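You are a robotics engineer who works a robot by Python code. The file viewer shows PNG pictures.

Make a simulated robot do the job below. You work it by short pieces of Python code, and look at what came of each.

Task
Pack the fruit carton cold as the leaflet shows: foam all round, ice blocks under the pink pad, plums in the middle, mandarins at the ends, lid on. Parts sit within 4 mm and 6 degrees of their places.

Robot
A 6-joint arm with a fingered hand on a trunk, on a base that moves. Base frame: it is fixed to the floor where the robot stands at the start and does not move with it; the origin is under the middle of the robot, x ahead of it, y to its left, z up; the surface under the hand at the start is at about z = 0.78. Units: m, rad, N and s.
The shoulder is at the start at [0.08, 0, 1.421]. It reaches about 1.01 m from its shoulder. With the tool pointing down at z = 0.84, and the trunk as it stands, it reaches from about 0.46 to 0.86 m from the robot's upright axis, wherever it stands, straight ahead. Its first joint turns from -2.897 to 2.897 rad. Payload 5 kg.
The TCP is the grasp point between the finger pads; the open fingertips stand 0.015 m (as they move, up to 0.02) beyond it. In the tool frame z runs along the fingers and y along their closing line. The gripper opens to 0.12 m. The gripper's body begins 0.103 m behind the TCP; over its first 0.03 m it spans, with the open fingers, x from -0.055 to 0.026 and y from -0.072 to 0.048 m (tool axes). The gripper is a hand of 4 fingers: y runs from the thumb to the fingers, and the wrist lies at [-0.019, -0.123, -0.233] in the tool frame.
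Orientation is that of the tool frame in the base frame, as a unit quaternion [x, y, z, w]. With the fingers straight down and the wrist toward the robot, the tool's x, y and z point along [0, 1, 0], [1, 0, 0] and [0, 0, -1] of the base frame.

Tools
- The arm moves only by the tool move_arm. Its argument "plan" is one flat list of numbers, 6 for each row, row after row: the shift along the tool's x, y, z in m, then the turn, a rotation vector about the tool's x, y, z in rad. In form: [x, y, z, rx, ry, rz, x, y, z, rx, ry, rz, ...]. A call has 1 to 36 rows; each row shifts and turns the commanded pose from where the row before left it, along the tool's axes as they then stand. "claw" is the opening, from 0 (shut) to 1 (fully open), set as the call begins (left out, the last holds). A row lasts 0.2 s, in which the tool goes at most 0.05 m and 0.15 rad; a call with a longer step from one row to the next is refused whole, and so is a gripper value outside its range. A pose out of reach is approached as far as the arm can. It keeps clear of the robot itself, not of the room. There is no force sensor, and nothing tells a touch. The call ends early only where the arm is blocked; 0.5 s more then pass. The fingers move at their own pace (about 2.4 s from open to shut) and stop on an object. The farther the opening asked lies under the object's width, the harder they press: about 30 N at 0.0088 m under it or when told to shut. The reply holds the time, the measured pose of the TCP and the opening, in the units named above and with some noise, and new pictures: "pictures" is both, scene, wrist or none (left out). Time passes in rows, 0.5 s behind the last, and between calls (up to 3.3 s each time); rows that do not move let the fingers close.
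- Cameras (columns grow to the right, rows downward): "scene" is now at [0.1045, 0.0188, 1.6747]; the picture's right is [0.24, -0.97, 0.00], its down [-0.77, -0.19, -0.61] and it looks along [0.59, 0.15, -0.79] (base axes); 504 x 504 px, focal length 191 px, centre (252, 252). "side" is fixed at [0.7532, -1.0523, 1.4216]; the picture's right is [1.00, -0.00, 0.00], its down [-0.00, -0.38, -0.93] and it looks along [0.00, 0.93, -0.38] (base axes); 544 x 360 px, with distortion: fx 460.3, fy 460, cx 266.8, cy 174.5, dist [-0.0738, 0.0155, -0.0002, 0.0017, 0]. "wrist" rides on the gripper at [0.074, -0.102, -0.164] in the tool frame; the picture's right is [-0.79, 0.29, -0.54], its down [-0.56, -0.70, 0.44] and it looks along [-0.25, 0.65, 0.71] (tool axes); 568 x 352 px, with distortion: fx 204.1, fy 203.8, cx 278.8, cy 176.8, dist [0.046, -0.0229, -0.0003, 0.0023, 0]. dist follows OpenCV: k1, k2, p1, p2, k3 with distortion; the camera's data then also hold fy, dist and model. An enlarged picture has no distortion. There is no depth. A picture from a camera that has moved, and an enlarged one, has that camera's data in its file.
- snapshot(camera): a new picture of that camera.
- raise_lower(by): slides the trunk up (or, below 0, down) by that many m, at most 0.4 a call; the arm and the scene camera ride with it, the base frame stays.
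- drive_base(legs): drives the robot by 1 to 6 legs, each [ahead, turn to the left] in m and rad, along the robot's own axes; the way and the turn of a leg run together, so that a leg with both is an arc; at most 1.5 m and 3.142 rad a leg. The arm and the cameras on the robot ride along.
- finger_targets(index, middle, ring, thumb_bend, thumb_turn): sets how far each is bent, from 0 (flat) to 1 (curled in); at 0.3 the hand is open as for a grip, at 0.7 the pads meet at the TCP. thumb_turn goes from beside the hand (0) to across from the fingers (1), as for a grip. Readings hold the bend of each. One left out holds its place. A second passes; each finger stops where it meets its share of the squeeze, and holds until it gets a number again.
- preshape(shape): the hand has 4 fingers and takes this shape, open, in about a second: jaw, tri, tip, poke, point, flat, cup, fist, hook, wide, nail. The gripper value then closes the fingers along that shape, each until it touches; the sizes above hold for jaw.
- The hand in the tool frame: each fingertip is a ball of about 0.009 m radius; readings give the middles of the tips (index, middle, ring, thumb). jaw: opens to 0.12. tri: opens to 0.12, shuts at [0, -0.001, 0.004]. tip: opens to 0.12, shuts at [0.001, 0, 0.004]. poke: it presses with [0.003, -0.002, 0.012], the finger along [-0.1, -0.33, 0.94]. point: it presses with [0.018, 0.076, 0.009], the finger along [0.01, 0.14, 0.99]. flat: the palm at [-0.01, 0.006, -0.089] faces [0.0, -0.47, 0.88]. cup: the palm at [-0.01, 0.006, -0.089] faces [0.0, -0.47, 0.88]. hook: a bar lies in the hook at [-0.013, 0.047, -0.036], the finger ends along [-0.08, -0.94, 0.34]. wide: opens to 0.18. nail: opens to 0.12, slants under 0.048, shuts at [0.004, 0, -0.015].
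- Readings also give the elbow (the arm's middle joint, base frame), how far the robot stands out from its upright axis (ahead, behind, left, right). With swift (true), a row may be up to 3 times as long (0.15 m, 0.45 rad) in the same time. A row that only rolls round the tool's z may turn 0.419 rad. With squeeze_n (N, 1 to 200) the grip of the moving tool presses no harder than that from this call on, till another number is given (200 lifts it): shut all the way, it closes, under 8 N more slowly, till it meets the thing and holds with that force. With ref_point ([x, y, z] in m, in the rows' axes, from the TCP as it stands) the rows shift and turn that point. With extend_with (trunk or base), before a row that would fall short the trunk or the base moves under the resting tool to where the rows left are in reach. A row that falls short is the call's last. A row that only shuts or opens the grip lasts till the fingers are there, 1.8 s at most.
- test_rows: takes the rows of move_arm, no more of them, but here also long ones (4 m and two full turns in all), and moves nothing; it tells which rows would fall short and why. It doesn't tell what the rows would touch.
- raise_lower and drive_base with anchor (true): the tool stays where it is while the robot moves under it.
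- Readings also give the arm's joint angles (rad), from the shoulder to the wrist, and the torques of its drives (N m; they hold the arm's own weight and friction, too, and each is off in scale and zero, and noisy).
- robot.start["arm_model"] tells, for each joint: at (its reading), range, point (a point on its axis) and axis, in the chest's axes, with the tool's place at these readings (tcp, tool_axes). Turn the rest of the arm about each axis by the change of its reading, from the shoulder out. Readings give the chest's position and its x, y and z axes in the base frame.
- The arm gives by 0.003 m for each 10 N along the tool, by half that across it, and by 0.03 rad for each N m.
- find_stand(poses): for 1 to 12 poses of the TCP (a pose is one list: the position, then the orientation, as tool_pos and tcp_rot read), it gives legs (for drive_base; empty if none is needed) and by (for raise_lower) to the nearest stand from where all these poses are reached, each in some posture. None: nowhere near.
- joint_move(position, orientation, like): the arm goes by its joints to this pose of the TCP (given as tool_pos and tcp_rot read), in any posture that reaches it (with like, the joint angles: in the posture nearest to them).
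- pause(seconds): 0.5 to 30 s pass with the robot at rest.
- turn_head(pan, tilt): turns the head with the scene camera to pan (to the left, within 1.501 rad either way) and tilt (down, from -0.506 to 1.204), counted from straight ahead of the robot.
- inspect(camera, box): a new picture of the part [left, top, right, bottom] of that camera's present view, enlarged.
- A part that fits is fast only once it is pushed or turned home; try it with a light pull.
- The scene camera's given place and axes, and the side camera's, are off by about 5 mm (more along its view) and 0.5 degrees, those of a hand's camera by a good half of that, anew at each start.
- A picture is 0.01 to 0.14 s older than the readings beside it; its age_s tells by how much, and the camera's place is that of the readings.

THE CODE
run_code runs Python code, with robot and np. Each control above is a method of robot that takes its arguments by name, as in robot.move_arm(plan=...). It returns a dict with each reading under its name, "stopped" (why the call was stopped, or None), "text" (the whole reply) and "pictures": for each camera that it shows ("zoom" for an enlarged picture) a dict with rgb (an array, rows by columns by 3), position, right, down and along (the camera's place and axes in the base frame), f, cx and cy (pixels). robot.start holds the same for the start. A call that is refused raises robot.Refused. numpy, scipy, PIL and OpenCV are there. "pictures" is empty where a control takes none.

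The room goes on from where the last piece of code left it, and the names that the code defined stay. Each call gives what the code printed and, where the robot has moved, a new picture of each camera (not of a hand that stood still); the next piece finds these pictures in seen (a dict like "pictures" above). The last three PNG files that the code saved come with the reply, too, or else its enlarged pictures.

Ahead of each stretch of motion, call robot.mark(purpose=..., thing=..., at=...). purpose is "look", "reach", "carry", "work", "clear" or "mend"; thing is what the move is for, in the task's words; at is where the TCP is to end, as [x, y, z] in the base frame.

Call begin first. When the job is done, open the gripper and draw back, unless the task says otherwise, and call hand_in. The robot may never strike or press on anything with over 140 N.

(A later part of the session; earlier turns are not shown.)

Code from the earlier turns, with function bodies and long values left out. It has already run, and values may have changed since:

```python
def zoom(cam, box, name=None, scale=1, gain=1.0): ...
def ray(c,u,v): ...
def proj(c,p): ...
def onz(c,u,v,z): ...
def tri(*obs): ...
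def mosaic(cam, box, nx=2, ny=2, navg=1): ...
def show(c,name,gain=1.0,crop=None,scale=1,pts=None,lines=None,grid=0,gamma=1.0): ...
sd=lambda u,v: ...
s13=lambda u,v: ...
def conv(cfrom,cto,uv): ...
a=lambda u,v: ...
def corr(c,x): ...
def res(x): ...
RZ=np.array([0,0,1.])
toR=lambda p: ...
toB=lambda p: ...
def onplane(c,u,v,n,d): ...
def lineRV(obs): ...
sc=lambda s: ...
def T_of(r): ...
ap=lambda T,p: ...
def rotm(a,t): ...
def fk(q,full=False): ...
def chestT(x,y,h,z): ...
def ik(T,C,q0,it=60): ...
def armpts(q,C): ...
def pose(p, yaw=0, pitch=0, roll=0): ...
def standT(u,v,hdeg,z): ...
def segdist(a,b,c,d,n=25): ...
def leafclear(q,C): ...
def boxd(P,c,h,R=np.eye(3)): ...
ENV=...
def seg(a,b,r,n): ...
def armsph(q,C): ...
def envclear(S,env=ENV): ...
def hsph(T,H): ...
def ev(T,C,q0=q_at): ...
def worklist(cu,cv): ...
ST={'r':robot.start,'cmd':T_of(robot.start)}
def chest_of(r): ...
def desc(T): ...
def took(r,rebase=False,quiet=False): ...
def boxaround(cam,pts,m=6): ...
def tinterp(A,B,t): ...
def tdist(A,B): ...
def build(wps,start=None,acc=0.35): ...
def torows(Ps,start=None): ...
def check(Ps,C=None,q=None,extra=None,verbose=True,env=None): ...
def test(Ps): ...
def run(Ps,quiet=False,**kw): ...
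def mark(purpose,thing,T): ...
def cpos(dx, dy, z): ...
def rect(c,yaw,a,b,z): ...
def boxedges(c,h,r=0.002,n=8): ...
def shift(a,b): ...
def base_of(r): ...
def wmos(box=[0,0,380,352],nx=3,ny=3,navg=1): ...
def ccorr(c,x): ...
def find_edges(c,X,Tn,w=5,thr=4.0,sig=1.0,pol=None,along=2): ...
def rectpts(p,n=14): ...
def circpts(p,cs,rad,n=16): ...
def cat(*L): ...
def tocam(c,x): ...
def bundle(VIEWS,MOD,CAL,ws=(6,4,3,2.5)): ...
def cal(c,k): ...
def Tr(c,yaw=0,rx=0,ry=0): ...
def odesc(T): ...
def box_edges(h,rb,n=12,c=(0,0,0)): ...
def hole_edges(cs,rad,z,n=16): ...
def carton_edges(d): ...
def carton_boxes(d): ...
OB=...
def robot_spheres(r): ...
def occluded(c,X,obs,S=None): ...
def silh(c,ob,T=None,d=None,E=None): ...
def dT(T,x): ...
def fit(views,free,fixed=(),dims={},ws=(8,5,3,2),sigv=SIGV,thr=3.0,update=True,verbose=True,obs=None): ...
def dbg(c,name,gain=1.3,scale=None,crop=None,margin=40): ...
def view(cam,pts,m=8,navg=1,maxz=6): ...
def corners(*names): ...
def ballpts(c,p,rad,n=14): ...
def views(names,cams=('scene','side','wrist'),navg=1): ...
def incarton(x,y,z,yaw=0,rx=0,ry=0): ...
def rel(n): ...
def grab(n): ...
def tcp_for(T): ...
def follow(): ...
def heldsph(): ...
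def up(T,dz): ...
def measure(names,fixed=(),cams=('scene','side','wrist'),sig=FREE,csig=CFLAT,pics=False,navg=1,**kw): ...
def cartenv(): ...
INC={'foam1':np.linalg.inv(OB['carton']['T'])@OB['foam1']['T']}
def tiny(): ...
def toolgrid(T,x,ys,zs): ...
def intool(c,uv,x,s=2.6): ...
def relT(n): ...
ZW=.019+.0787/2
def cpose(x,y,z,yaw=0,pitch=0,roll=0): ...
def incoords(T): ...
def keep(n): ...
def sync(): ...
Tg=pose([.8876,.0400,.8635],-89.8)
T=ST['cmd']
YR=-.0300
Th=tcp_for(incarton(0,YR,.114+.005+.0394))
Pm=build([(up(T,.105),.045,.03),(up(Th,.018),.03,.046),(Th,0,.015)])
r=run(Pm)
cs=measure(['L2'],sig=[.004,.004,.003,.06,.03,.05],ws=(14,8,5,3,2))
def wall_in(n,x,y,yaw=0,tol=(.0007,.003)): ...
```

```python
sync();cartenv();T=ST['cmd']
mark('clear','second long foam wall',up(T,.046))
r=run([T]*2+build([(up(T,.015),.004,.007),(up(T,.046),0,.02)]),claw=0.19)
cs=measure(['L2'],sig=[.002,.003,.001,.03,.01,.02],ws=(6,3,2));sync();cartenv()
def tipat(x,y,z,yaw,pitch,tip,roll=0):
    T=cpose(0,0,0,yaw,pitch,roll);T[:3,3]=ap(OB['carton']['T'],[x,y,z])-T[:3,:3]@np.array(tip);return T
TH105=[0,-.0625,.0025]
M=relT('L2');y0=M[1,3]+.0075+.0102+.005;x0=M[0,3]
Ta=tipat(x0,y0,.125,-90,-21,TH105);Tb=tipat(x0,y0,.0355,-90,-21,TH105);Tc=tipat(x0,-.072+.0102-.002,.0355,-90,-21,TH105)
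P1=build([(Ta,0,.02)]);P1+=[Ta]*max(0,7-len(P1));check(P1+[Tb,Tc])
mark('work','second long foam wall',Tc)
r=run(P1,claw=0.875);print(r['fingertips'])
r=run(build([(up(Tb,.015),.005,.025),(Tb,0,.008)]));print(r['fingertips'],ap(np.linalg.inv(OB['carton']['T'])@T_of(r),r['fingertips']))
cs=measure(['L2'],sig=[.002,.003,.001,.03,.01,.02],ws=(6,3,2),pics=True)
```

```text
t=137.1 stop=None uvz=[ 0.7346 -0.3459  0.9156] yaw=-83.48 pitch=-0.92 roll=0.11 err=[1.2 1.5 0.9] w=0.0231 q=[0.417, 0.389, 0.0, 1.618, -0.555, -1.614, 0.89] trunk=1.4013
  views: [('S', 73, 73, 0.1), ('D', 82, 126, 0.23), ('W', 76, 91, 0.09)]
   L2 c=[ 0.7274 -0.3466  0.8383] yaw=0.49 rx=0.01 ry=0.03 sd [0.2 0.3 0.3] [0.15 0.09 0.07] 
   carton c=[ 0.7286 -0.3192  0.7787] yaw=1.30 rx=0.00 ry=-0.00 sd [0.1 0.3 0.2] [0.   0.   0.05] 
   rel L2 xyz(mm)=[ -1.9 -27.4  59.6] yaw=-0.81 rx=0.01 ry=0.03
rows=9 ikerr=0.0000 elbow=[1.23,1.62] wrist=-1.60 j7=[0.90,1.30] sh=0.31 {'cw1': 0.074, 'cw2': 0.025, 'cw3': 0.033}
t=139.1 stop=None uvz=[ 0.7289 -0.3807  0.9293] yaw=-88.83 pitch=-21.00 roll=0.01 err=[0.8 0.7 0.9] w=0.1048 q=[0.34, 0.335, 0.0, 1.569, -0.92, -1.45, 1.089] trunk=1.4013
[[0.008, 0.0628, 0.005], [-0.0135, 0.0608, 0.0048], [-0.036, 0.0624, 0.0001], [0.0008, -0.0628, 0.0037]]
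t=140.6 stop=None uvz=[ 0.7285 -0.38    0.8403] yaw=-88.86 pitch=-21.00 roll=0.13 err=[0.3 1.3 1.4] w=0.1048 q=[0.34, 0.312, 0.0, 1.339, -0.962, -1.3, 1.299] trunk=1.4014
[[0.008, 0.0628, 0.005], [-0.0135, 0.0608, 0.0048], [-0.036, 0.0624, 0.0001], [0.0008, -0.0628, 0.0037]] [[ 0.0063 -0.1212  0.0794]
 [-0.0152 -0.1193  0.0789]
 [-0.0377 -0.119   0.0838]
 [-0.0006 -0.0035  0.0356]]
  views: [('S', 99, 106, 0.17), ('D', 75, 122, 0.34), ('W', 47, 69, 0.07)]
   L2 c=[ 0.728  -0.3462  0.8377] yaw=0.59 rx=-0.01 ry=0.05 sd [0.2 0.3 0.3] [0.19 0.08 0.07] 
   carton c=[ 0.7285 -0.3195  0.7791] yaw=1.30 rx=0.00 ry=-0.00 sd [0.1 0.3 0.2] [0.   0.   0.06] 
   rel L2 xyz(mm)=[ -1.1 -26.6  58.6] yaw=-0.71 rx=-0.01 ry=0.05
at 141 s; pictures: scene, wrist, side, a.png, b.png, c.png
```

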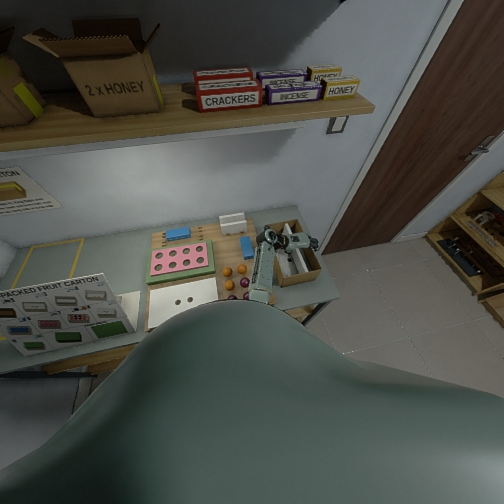

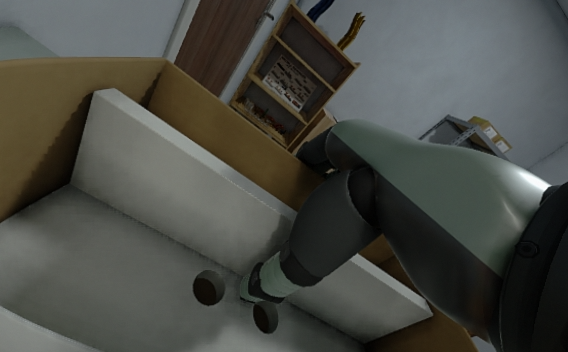

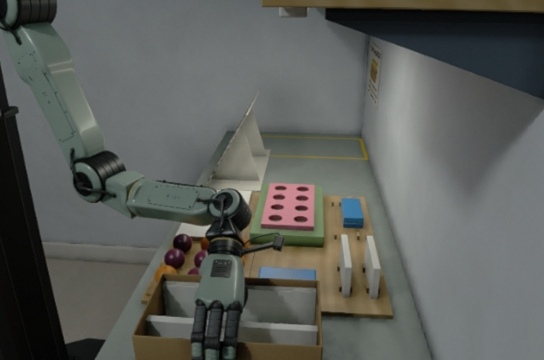

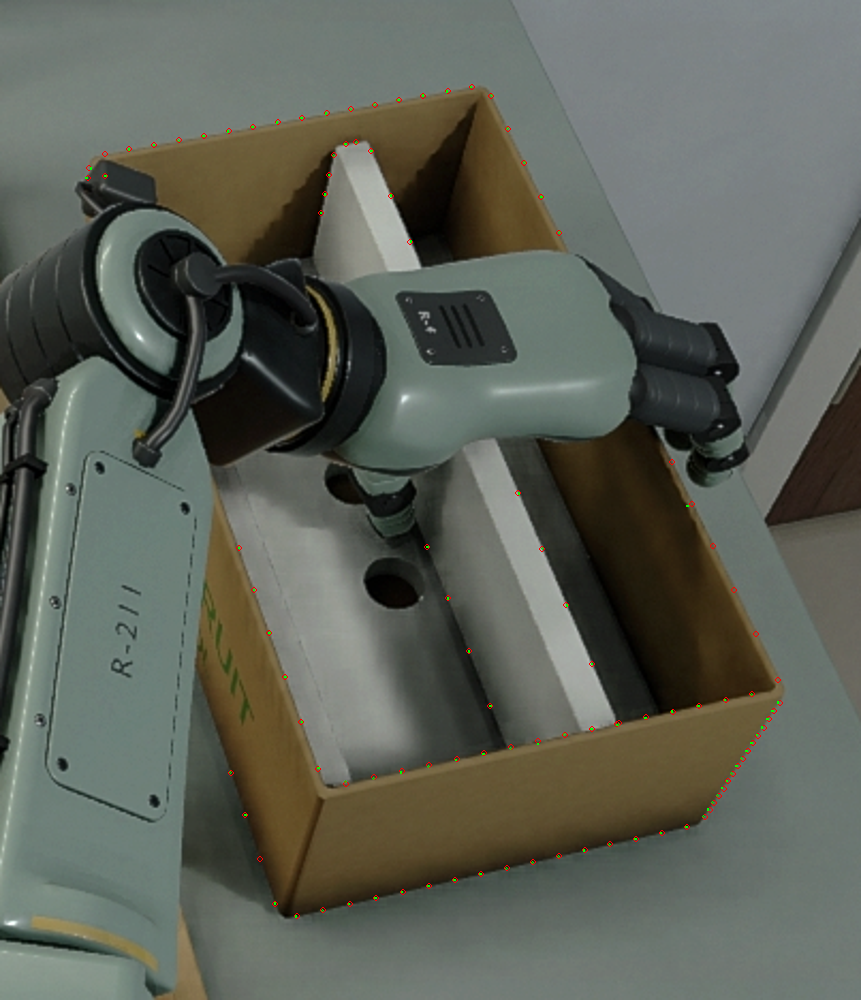

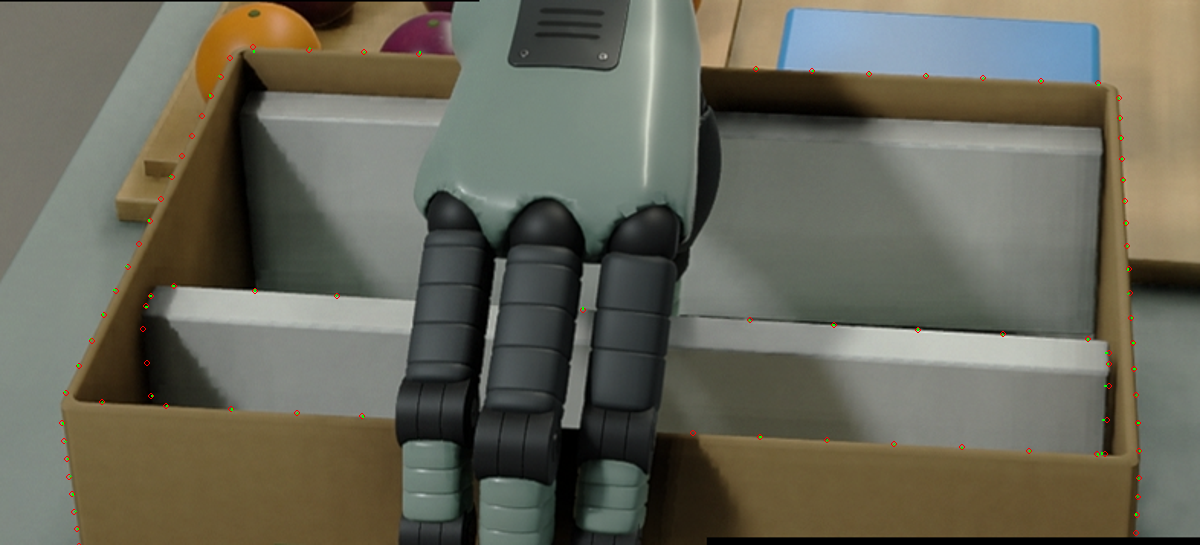

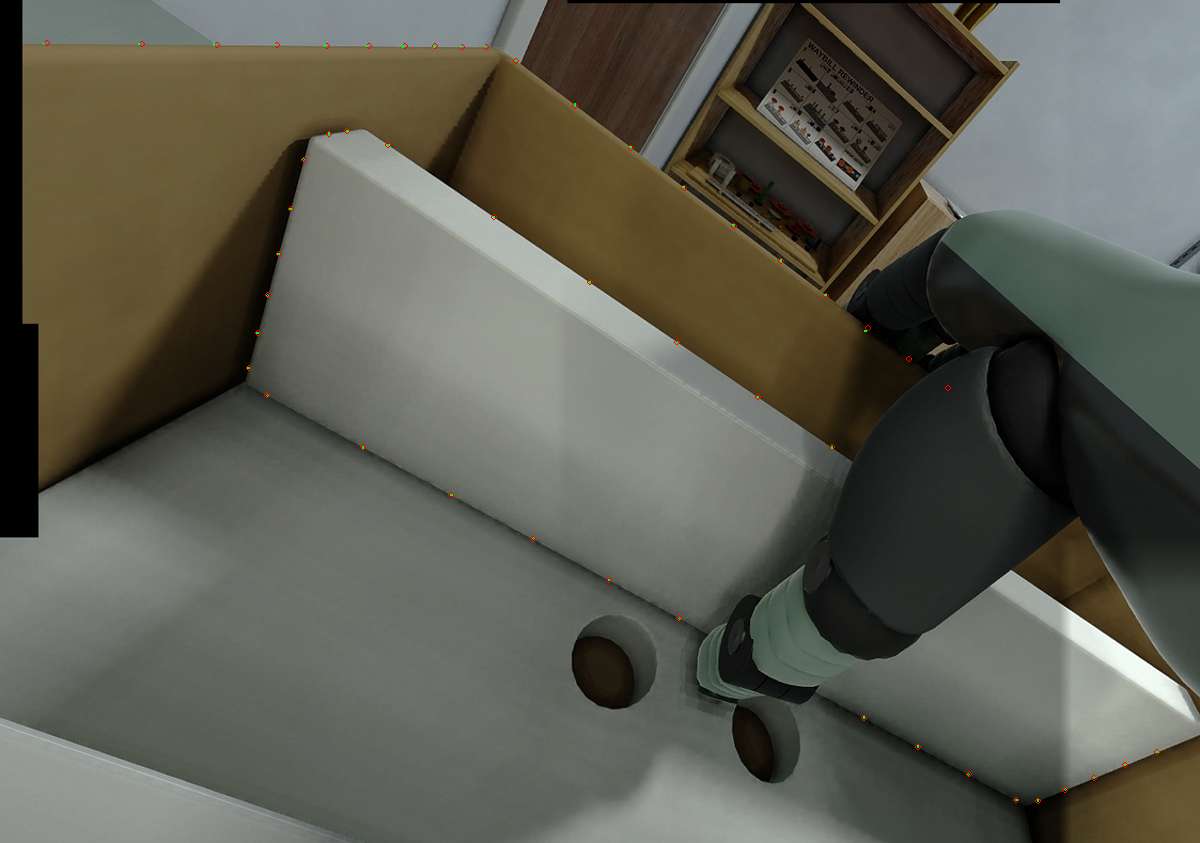

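```python
Tb2=tipat(x0,y0-.004,.0335,-90,-21,TH105);Tc=tipat(x0,-.072+.0102-.002,.0335,-90,-21,TH105)
r=run(build([(Tb2,.002,.004),(Tc,0,.007)]));print(ap(np.linalg.inv(OB['carton']['T'])@T_of(r),r['fingertips'])[3])
OB['L2']['T']=incarton(-.001,-.0795,ZW)
cs=measure(['L2'],sig=[.002,.004,.002,.05,.01,.02],csig=[.004,.006,.0004,1e-5,1e-5,.03],ws=(12,6,3,2),pics=True)
```

```text
t=143.0 stop=None uvz=[ 0.729  -0.4396  0.8384] yaw=-88.71 pitch=-20.98 roll=-0.02 err=[-0.5  1.2  1.1] w=0.1043 q=[0.447, 0.382, 0.0, 1.229, -0.942, -1.192, 1.267] trunk=1.4013
[-0.0015 -0.0627  0.0334]
  views: [('S', 111, 112, 0.26), ('D', 60, 105, 0.31), ('W', 41, 73, 0.16)]
   L2 c=[ 0.7286 -0.4005  0.8384] yaw=1.61 rx=-0.36 ry=-0.07 sd [0.3 0.4 0.4] [0.21 0.16 0.1 ] 
   carton c=[ 0.7285 -0.3213  0.7794] yaw=1.25 rx=0.00 ry=-0.00 sd [0.1 0.3 0.2] [0.   0.   0.07] 
   rel L2 xyz(mm)=[ -1.6 -79.2  59. ] yaw=0.36 rx=-0.36 ry=-0.07
at 143 s; pictures: scene, wrist, side, a.png, b.png, c.png
```

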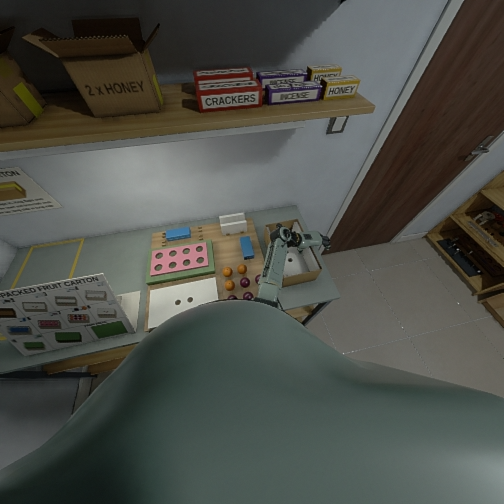

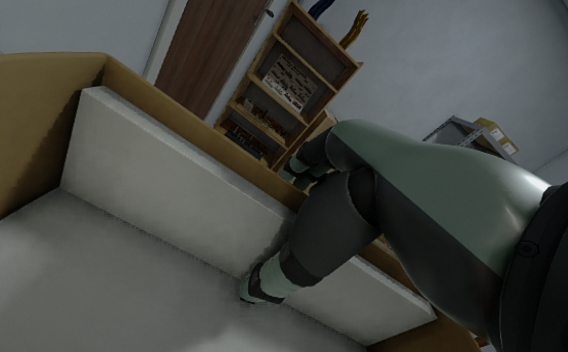

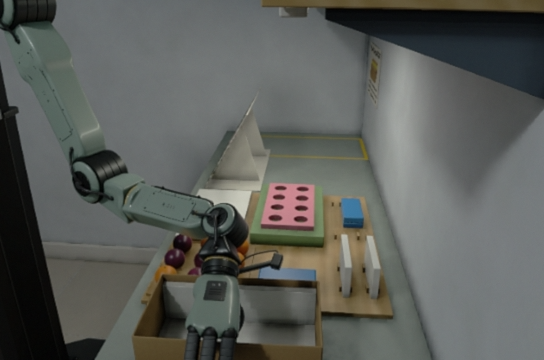

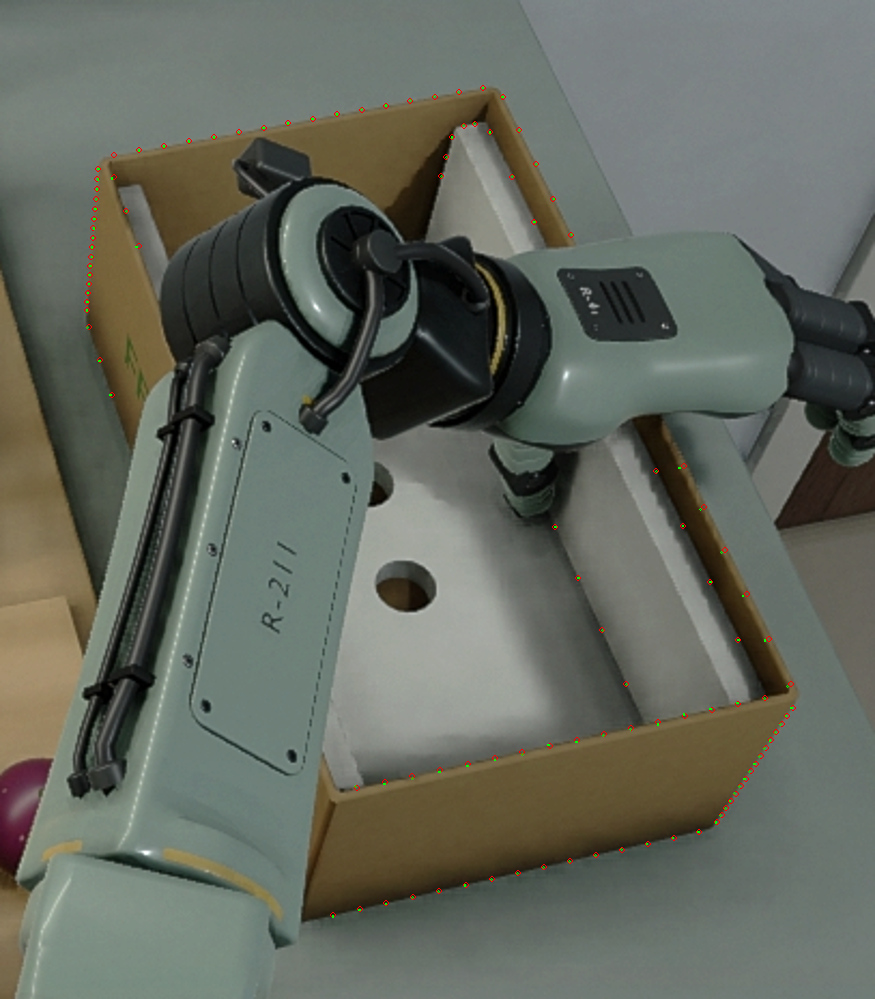

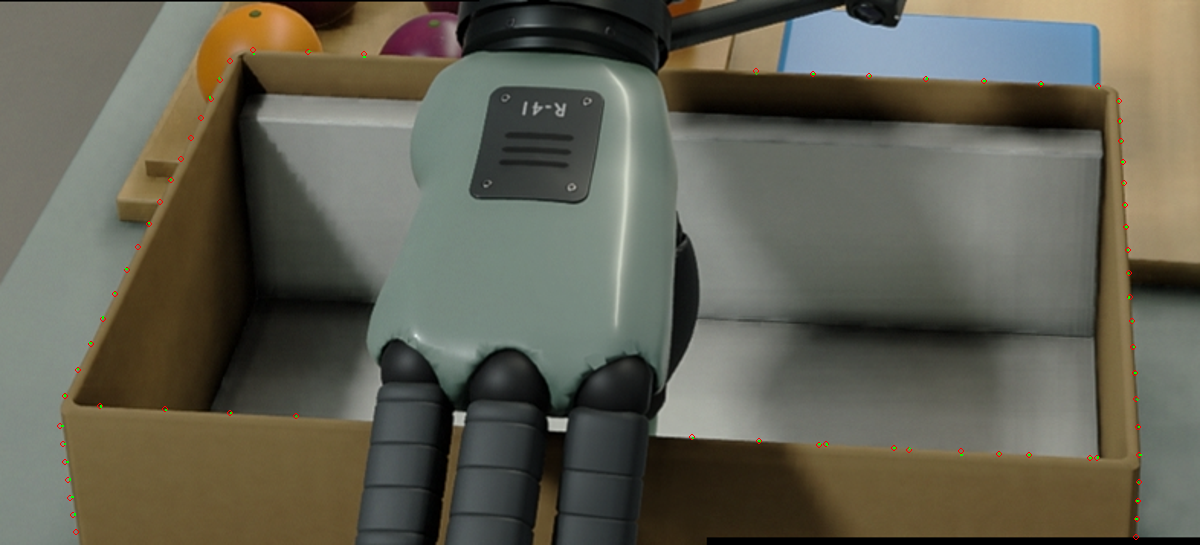

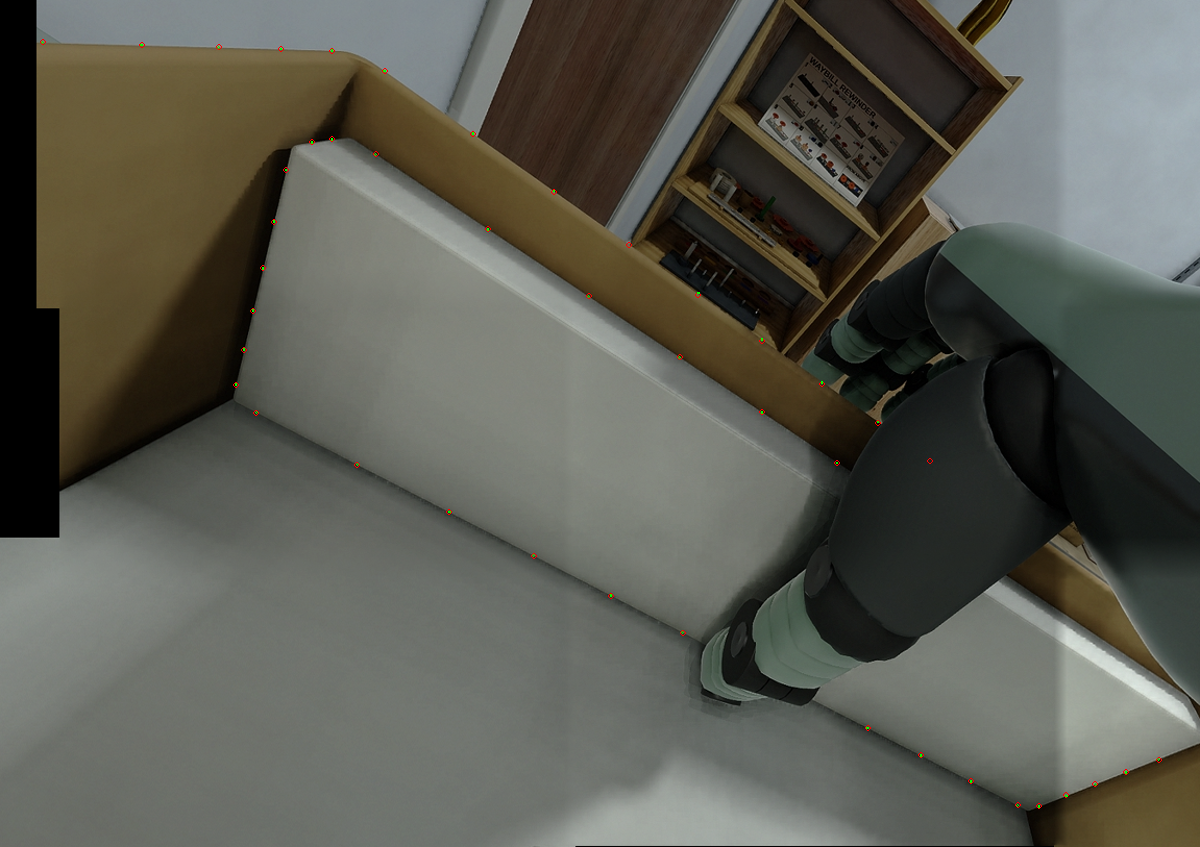

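```python
keep('L2');sync();cartenv()
def cshift(T,d): M=T.copy();M[:3,3]+=OB['carton']['T'][:3,:3]@np.array(d);return M
T=ST['cmd'];Tg=pose([1.0045,-.0660,.8637],.2)
Pm=build([(cshift(T,[0,.012,.003]),.005,.012),(cshift(T,[0,.02,.115]),.04,.035),(pose([.93,-.13,.955],-15,-3),.1,.046),(up(Tg,.055),.03,.046),(Tg,0,.015)]);check(Pm);test(Pm)
mark('clear','second long foam wall',Pm[6])
r=run(Pm[:7],quiet=True) if False else None
mark('reach','end foam wall',Tg)
r=run(Pm,claw=0.32);print(r['fingertips'])
OB['E2']['T']=Tr([1.0055,-.0716,.831],.2);OB['E1']['T']=Tr([.9455,-.0718,.831],.2)
cs=fit(views(['E1','E2']),{'E2':[.002,.002,.001,.01,.01,.01],'E1':[.002,.002,.001,.01,.01,.01]},dims={'E2':[.0003,.001,.0005,1e-5]})
print(toR(ap(T_of(r),r['fingertips'])));dbg(cs[1],'b.png',margin=150)
cs=measure(['L1','L2'],cams=('scene','side'),sig=[.002,.003,.001,.03,.01,.02],ws=(6,3,2));keep('L1');keep('L2');dbg(cs[0],'a.png')
```

```text
rows=20 ikerr=0.0000 elbow=[0.78,1.67] wrist=-1.40 j7=[-0.15,1.27] sh=0.35 {'wall': 0.039, 'cw1': 0.074, 'cw2': 0.024, 'cw3': 0.049, 'ends': 0.069}
test: every row is in reach
fingertips at the last pose, as now bent (base frame): [[1.056, -0.162, 0.86], [1.053, -0.184, 0.86], [1.052, -0.206, 0.865], [0.931, -0.158, 0.861]]
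t=147.4 stop=None uvz=[ 1.0061 -0.0637  0.8643] yaw=0.25 pitch=-0.18 roll=-0.32 err=[1.6 2.3 0.6] w=0.0382 q=[0.105, 0.787, 0.0, 0.771, 0.087, -0.915, -0.152] trunk=1.4013
[[0.0075, 0.0282, 0.0047], [-0.0145, 0.0286, 0.005], [-0.0359, 0.029, 0.0003], [-0.0001, -0.0282, 0.0034]]
  views: [('S', 17, 17, 0.06), ('D', 73, 75, 0.27), ('W', 45, 48, 0.15)]
   E2 c=[ 1.0054 -0.0719  0.8312] yaw=0.18 rx=0.02 ry=-0.46 sd [0.2 0.7 0.5] [0.34 0.24 0.15] [0.015  0.1401 0.0786 0.0013]
   E1 c=[ 0.9454 -0.0723  0.8312] yaw=0.16 rx=-0.19 ry=-0.44 sd [0.1 0.5 0.4] [0.26 0.12 0.09] 
[[ 1.0343 -0.0561  0.8596]
 [ 1.0348 -0.0781  0.8595]
 [ 1.0353 -0.0995  0.8643]
 [ 0.9779 -0.064   0.8608]]
  views: [('S', 158, 171, 0.2), ('D', 115, 160, 0.19)]
   L1 c=[ 0.7263 -0.2415  0.8375] yaw=1.01 rx=-0.70 ry=-0.27 sd [0.2 0.4 0.3] [0.32 0.16 0.19] 
   L2 c=[ 0.7284 -0.4005  0.8391] yaw=1.47 rx=-0.39 ry=0.05 sd [0.5 0.3 0.3] [0.24 0.17 0.11] 
   carton c=[ 0.7285 -0.3215  0.7795] yaw=1.32 rx=0.00 ry=-0.00 sd [0.1 0.3 0.2] [0.   0.   0.05] 
   rel L1 xyz(mm)=[-0.4 80.1 58. ] yaw=-0.31 rx=-0.70 ry=-0.27
   rel L2 xyz(mm)=[ -1.9 -78.9  59.6] yaw=0.15 rx=-0.39 ry=0.05
at 147 s; pictures: scene, wrist, side, b.png, a.png
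```

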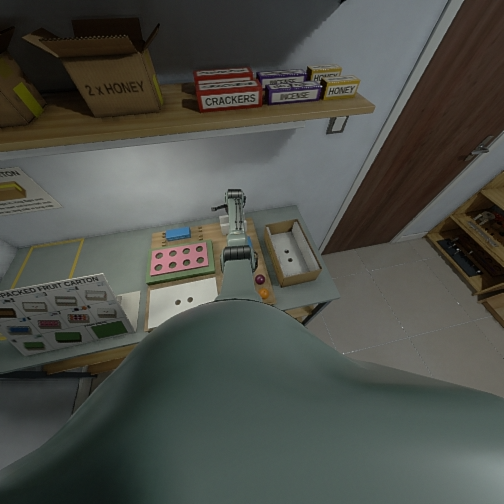

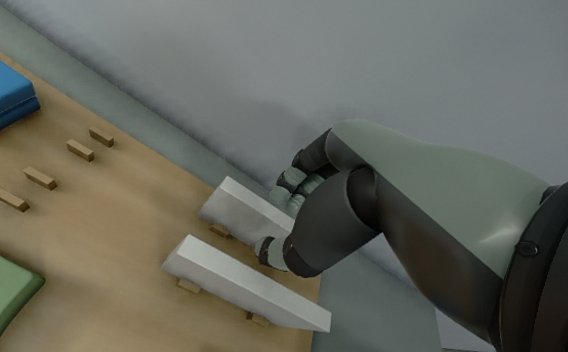

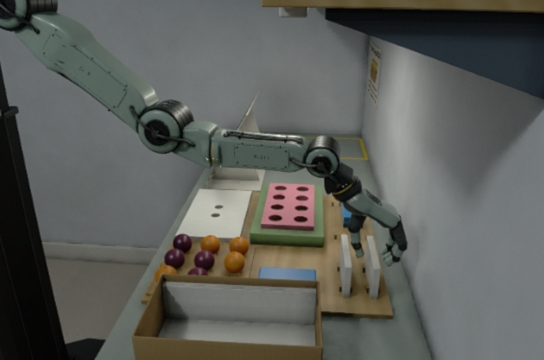

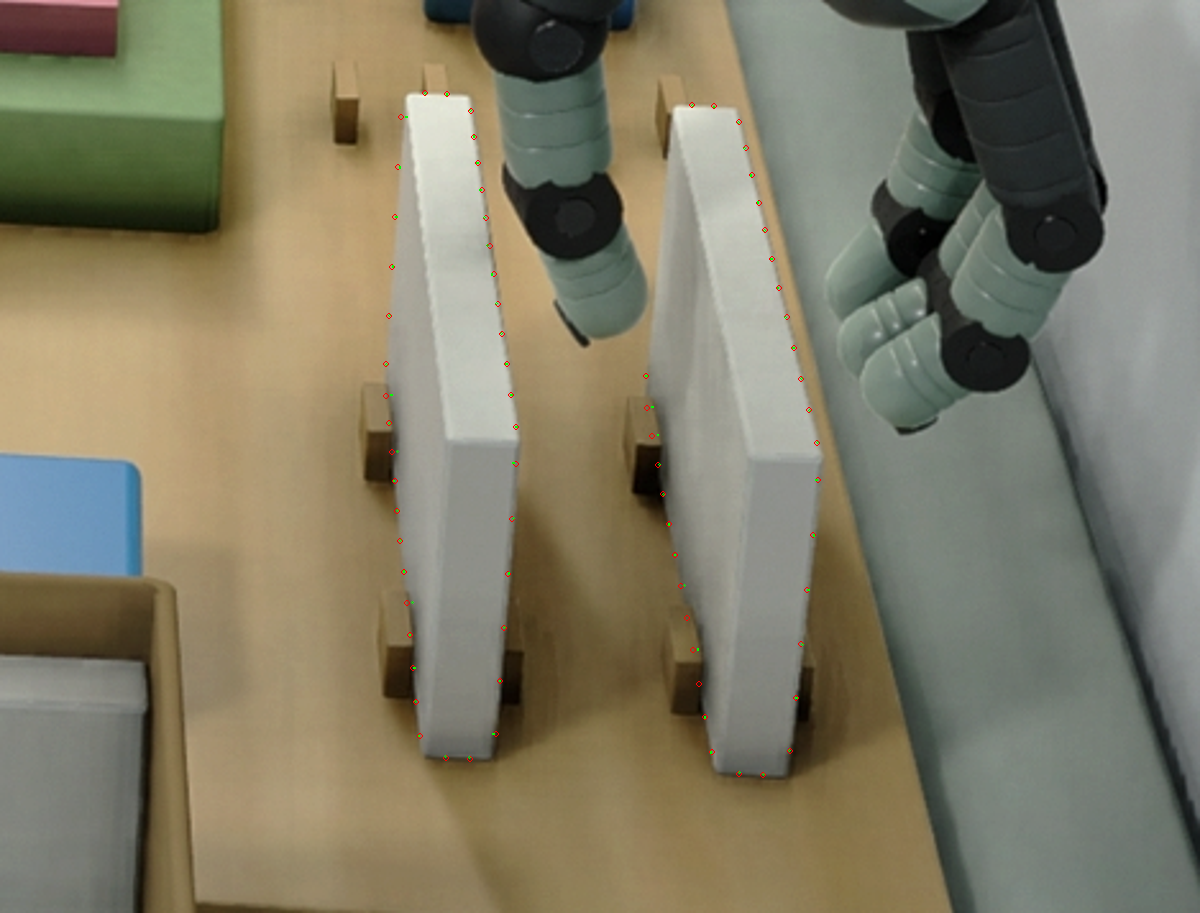

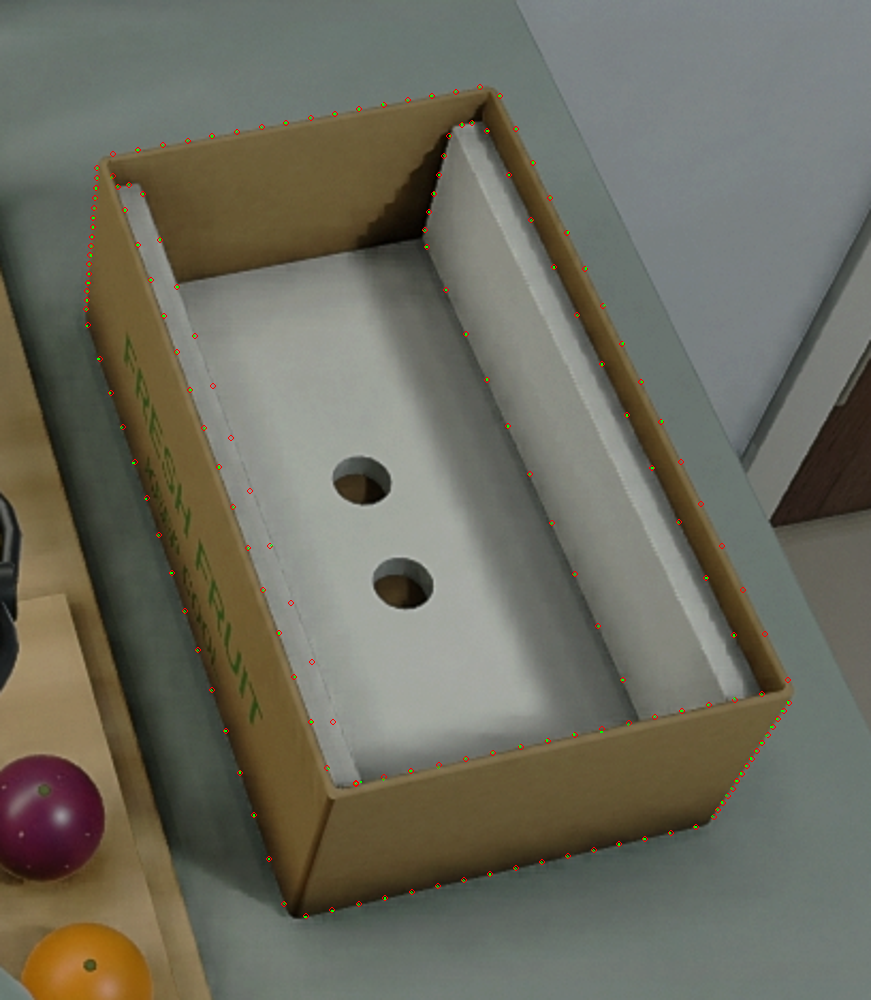

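```python
END=[.015,.1402,.0787,.0013]
for n in('E1','E2'):OB[n]['d']=list(END)
r=run([Tg],claw=0.085);print(r['fingertips'])
def pretwist(n,deg):
    M=OB[n]['T'].copy();M[:3,:3]=rotm(RZ,np.radians(deg))@M[:3,:3];OB[n]['T']=M
pretwist('E2',-4);grab('E2');T=ST['cmd'];del ENV['ends']
ENV['E1']=([.9455,-.072,.83],[.008,.07,.04],np.eye(3))
XF=.094;ZL=.019+.0787
Th=tcp_for(incarton(XF,0,ZL+.007+.0394));print(desc(Th))
Pm=build([(up(T,.03),.01,.015),(up(T,.118),.03,.04),(up(Th,.04),.02,.046),(Th,0,.015)])
check(Pm,extra=heldsph());test(Pm)
mark('carry','end foam wall',tcp_for(incarton(XF,0,ZW)))
r=run(Pm);follow();print(r['fingertips']);sync()
cs=measure(['E2'],sig=[.004,.004,.003,.04,.06,.05],ws=(12,8,5,3,2),pics=True);grab('E2')
```

```text
t=148.9 stop=None uvz=[ 1.0061 -0.0635  0.8641] yaw=0.33 pitch=-0.18 roll=-0.32 err=[1.6 2.5 0.4] w=0.0128 q=[0.105, 0.785, 0.0, 0.771, 0.089, -0.913, -0.154] trunk=1.4013
[[0.0063, 0.0141, 0.0039], [-0.0139, 0.0143, 0.0035], [-0.0346, 0.0134, 0.0008], [0.0002, -0.0162, 0.003]]
uvz=[ 0.8213 -0.3136  0.9561] yaw=5.34 pitch=0.46 roll=0.02
rows=14 ikerr=0.0000 elbow=[0.82,1.49] wrist=-1.58 j7=[-0.63,-0.13] sh=0.57 {'wall': 0.039, 'table': 0.02, 'parts': -0.025, 'cw1': 0.024, 'cw2': 0.014, 'cw3': 0.015, 'E1': 0.038}
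test: every row is in reach
fingertips at the last pose, as now bent (base frame): [[0.801, -0.385, 0.953], [0.801, -0.406, 0.953], [0.8, -0.427, 0.956], [0.771, -0.392, 0.954]]
t=152.2 stop=None uvz=[ 0.8214 -0.3145  0.9556] yaw=5.11 pitch=0.41 roll=0.08 err=[ 0.1 -1.  -0.5] w=0.0128 q=[0.609, 0.576, 0.0, 1.435, 0.401, -1.504, -0.632] trunk=1.4013
[[0.0079, 0.0135, 0.0042], [-0.0148, 0.0153, 0.0044], [-0.0346, 0.0134, 0.0008], [0.0005, -0.0171, 0.0039]]
  views: [('S', 97, 103, 0.25), ('D', 88, 125, 0.25), ('W', 43, 75, 0.12)]
   E2 c=[ 0.8213 -0.3208  0.9231] yaw=3.13 rx=0.56 ry=-1.98 sd [0.2 0.3 0.3] [0.29 0.15 0.15] 
   carton c=[ 0.7286 -0.3217  0.7795] yaw=1.33 rx=0.00 ry=-0.00 sd [0.1 0.3 0.2] [0.   0.   0.06] 
   rel E2 xyz(mm)=[ 92.8  -1.3 143.6] yaw=1.80 rx=0.55 ry=-1.98
at 152 s; pictures: scene, wrist, side, a.png, b.png, c.png
```

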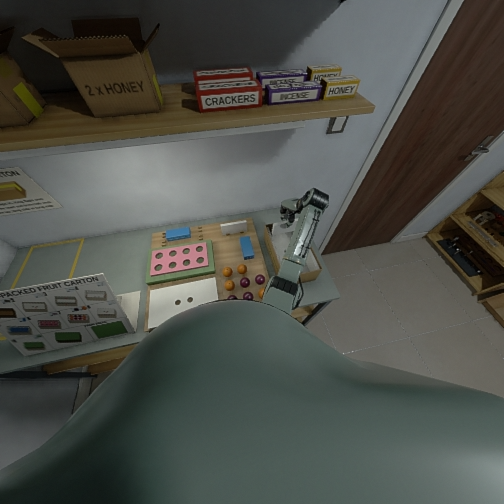

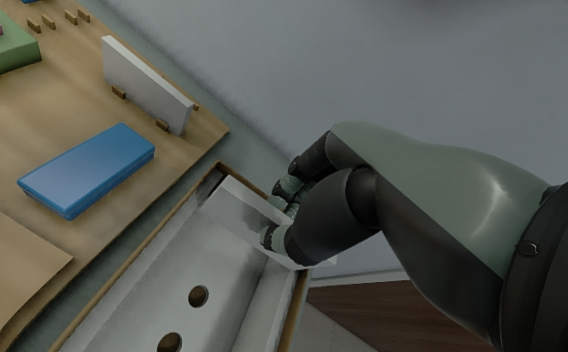

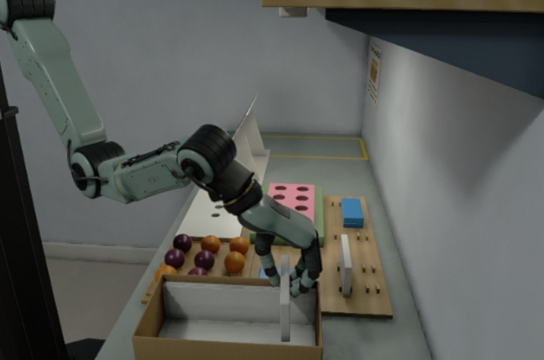

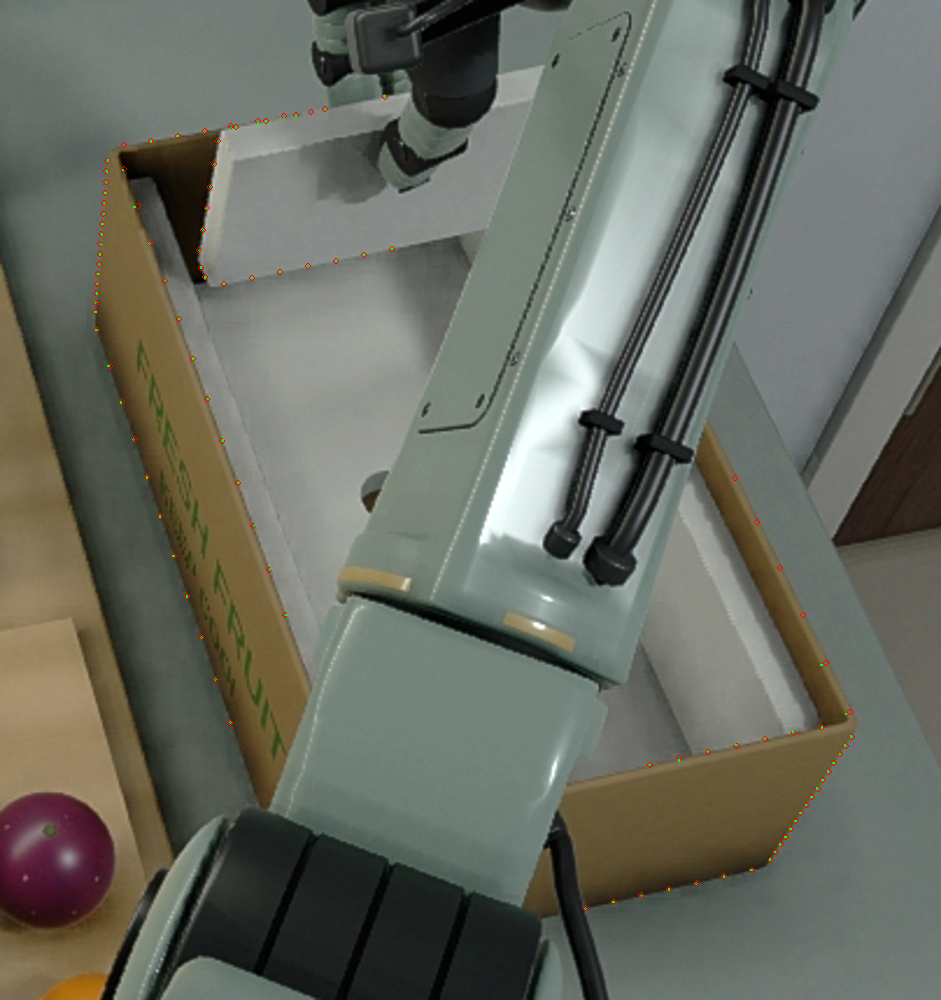

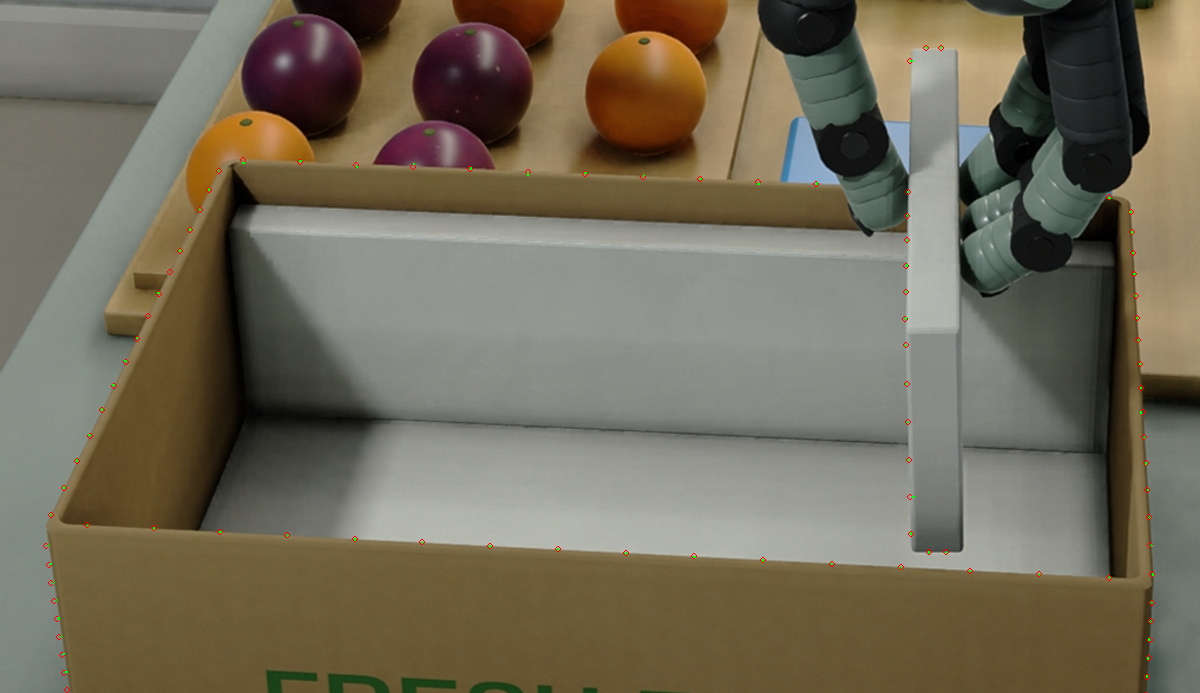

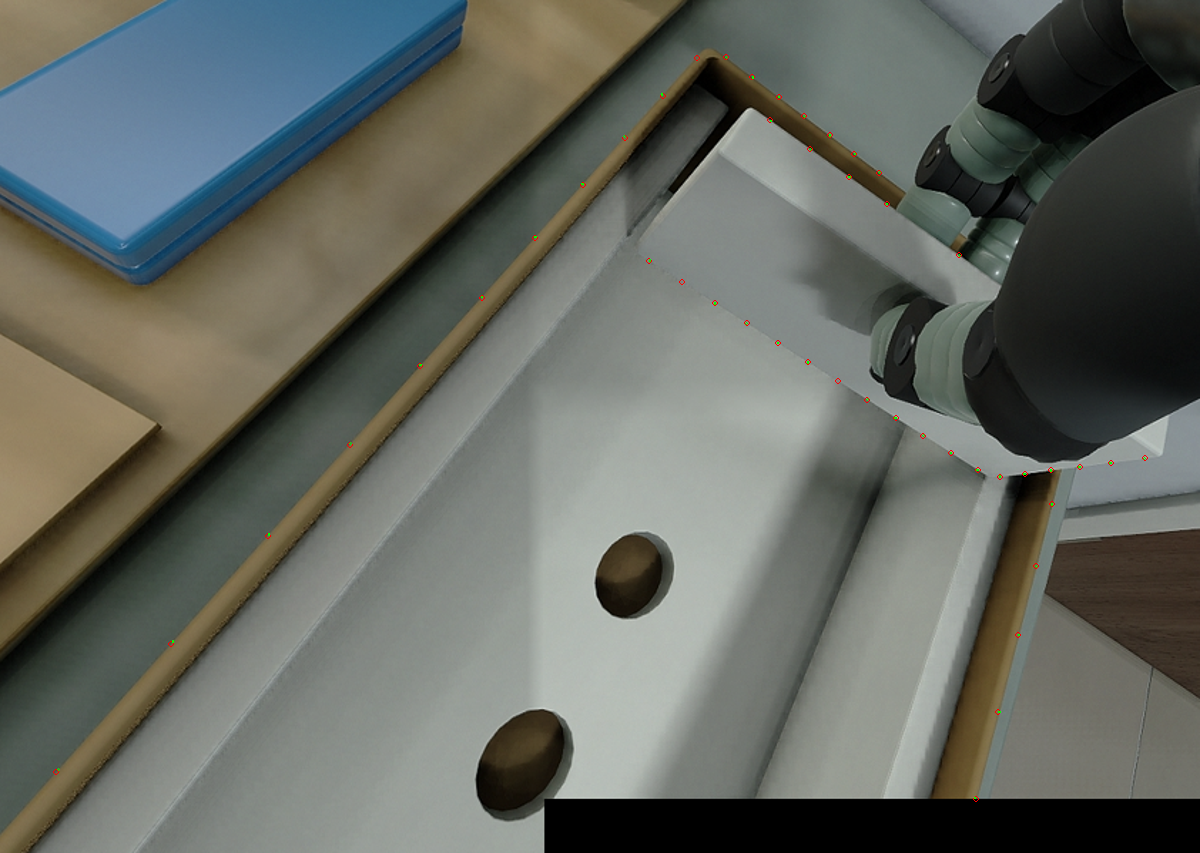

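```python
def end_in(n,x,y=.0004):
    r=run(build([(tcp_for(incarton(x,y,ZL+.003+.0394)),.002,.006),(tcp_for(incarton(x,y,ZL-.007+.0394)),0,.005)]));follow()
    measure([n],sig=[.002,.002,.003,.03,.03,.02],ws=(6,3,2));grab(n);M=relT(n)
    if M[2,3]<ZL-.004+.0394 and M[2,2]>np.cos(.03):
        r=run(build([(tcp_for(incarton(x,y,ZW+.012)),.005,.018),(tcp_for(incarton(x,y,ZW-.0007)),0,.005)]));follow()
        cs=measure([n],sig=[.002,.002,.003,.02,.03,.02],ws=(6,3,2));grab(n);dbg(cs[2],'c.png');dbg(cs[1],'b.png')
    else: print('caught?')
end_in('E2',.0925)
```

```text
t=153.7 stop=None uvz=[ 0.822  -0.3121  0.9437] yaw=3.48 pitch=2.42 roll=-0.86 err=[-0.4 -0.5  1.2] w=0.0121 q=[0.586, 0.572, 0.0, 1.414, 0.346, -1.489, -0.6] trunk=1.4013
  views: [('S', 93, 99, 0.26), ('D', 86, 123, 0.22), ('W', 44, 75, 0.14)]
   E2 c=[ 0.8201 -0.3197  0.9106] yaw=-0.81 rx=-1.79 ry=2.49 sd [0.2 0.4 0.4] [0.32 0.16 0.14] 
   carton c=[ 0.7286 -0.3218  0.7797] yaw=1.32 rx=0.00 ry=-0.00 sd [0.1 0.3 0.2] [0.   0.   0.06] 
   rel E2 xyz(mm)=[ 91.6  -0.  131. ] yaw=-2.12 rx=-1.79 ry=2.49
caught?
at 154 s; pictures: scene, wrist, side, 801_zoom.png, 802_zoom.png, 803_zoom.png
```

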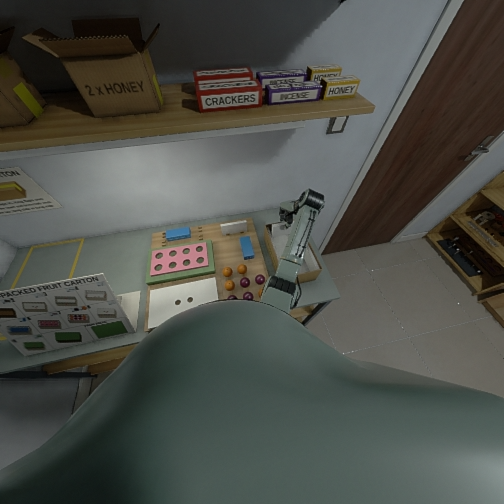

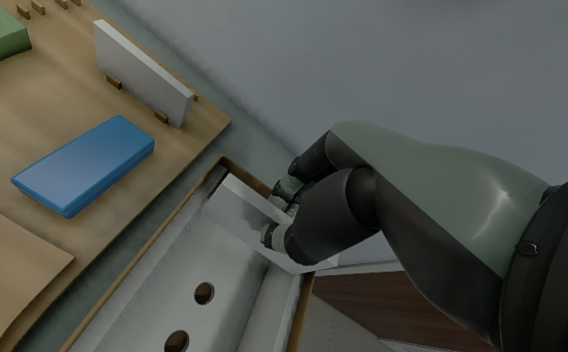

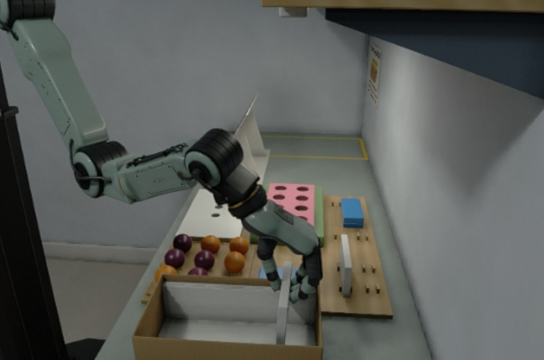

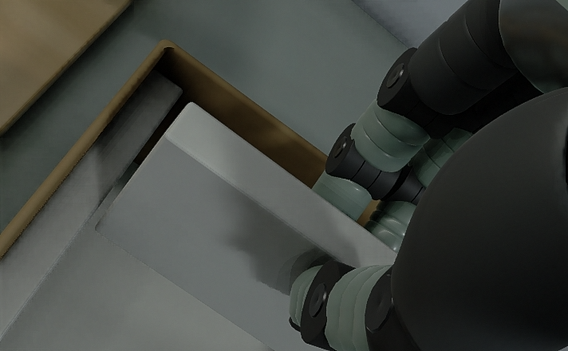

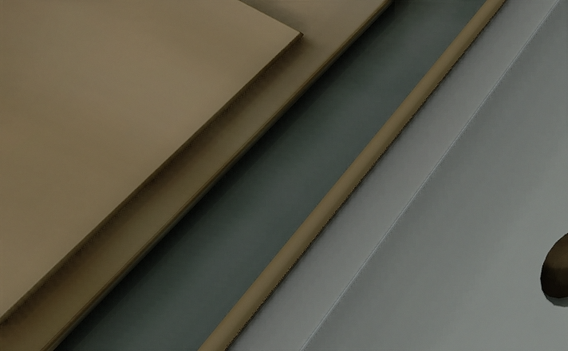

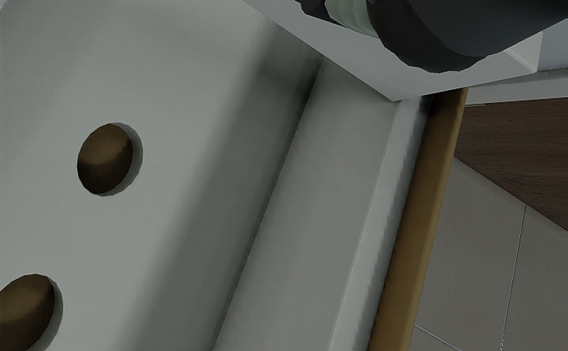

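```python
sync()
p=ap(OB['carton']['T'],[[.075,-.087,.10],[.11,-.06,.10],[.09,-.07,.08],[.09,-.07,.12]])
c=view('wrist',p,m=15,navg=3);show(c,'a.png',2.2,scale=2)
cs=measure(['E2','L2','L1'],sig=[.002,.002,.002,.02,.02,.01],ws=(4,3,2));dbg(cs[1],'b.png');dbg(cs[2],'c.png',1.8)
```

```text
views: [('S', 108, 115, 0.24), ('D', 128, 174, 0.18), ('W', 79, 139, 0.16)]
   E2 c=[ 0.8202 -0.3197  0.9108] yaw=-0.84 rx=-1.95 ry=2.53 sd [0.1 0.3 0.3] [0.21 0.15 0.11] 
   L2 c=[ 0.7285 -0.4008  0.8394] yaw=1.53 rx=-0.54 ry=0.15 sd [2.  0.3 0.3] [0.28 0.13 0.12] 
   L1 c=[ 0.727  -0.2425  0.8381] yaw=1.37 rx=-0.33 ry=0.06 sd [0.2 0.3 0.3] [0.33 0.15 0.1 ] 
   carton c=[ 0.7286 -0.3218  0.7797] yaw=1.30 rx=0.00 ry=-0.00 sd [0.1 0.3 0.2] [0.   0.   0.06] 
   rel E2 xyz(mm)=[ 91.6  -0.  131.1] yaw=-2.14 rx=-1.95 ry=2.53
   rel L2 xyz(mm)=[ -1.9 -79.1  59.7] yaw=0.22 rx=-0.54 ry=0.15
   rel L1 xyz(mm)=[ 0.2 79.3 58.5] yaw=0.06 rx=-0.33 ry=0.06
at 154 s; pictures: a.png, b.png, c.png
```

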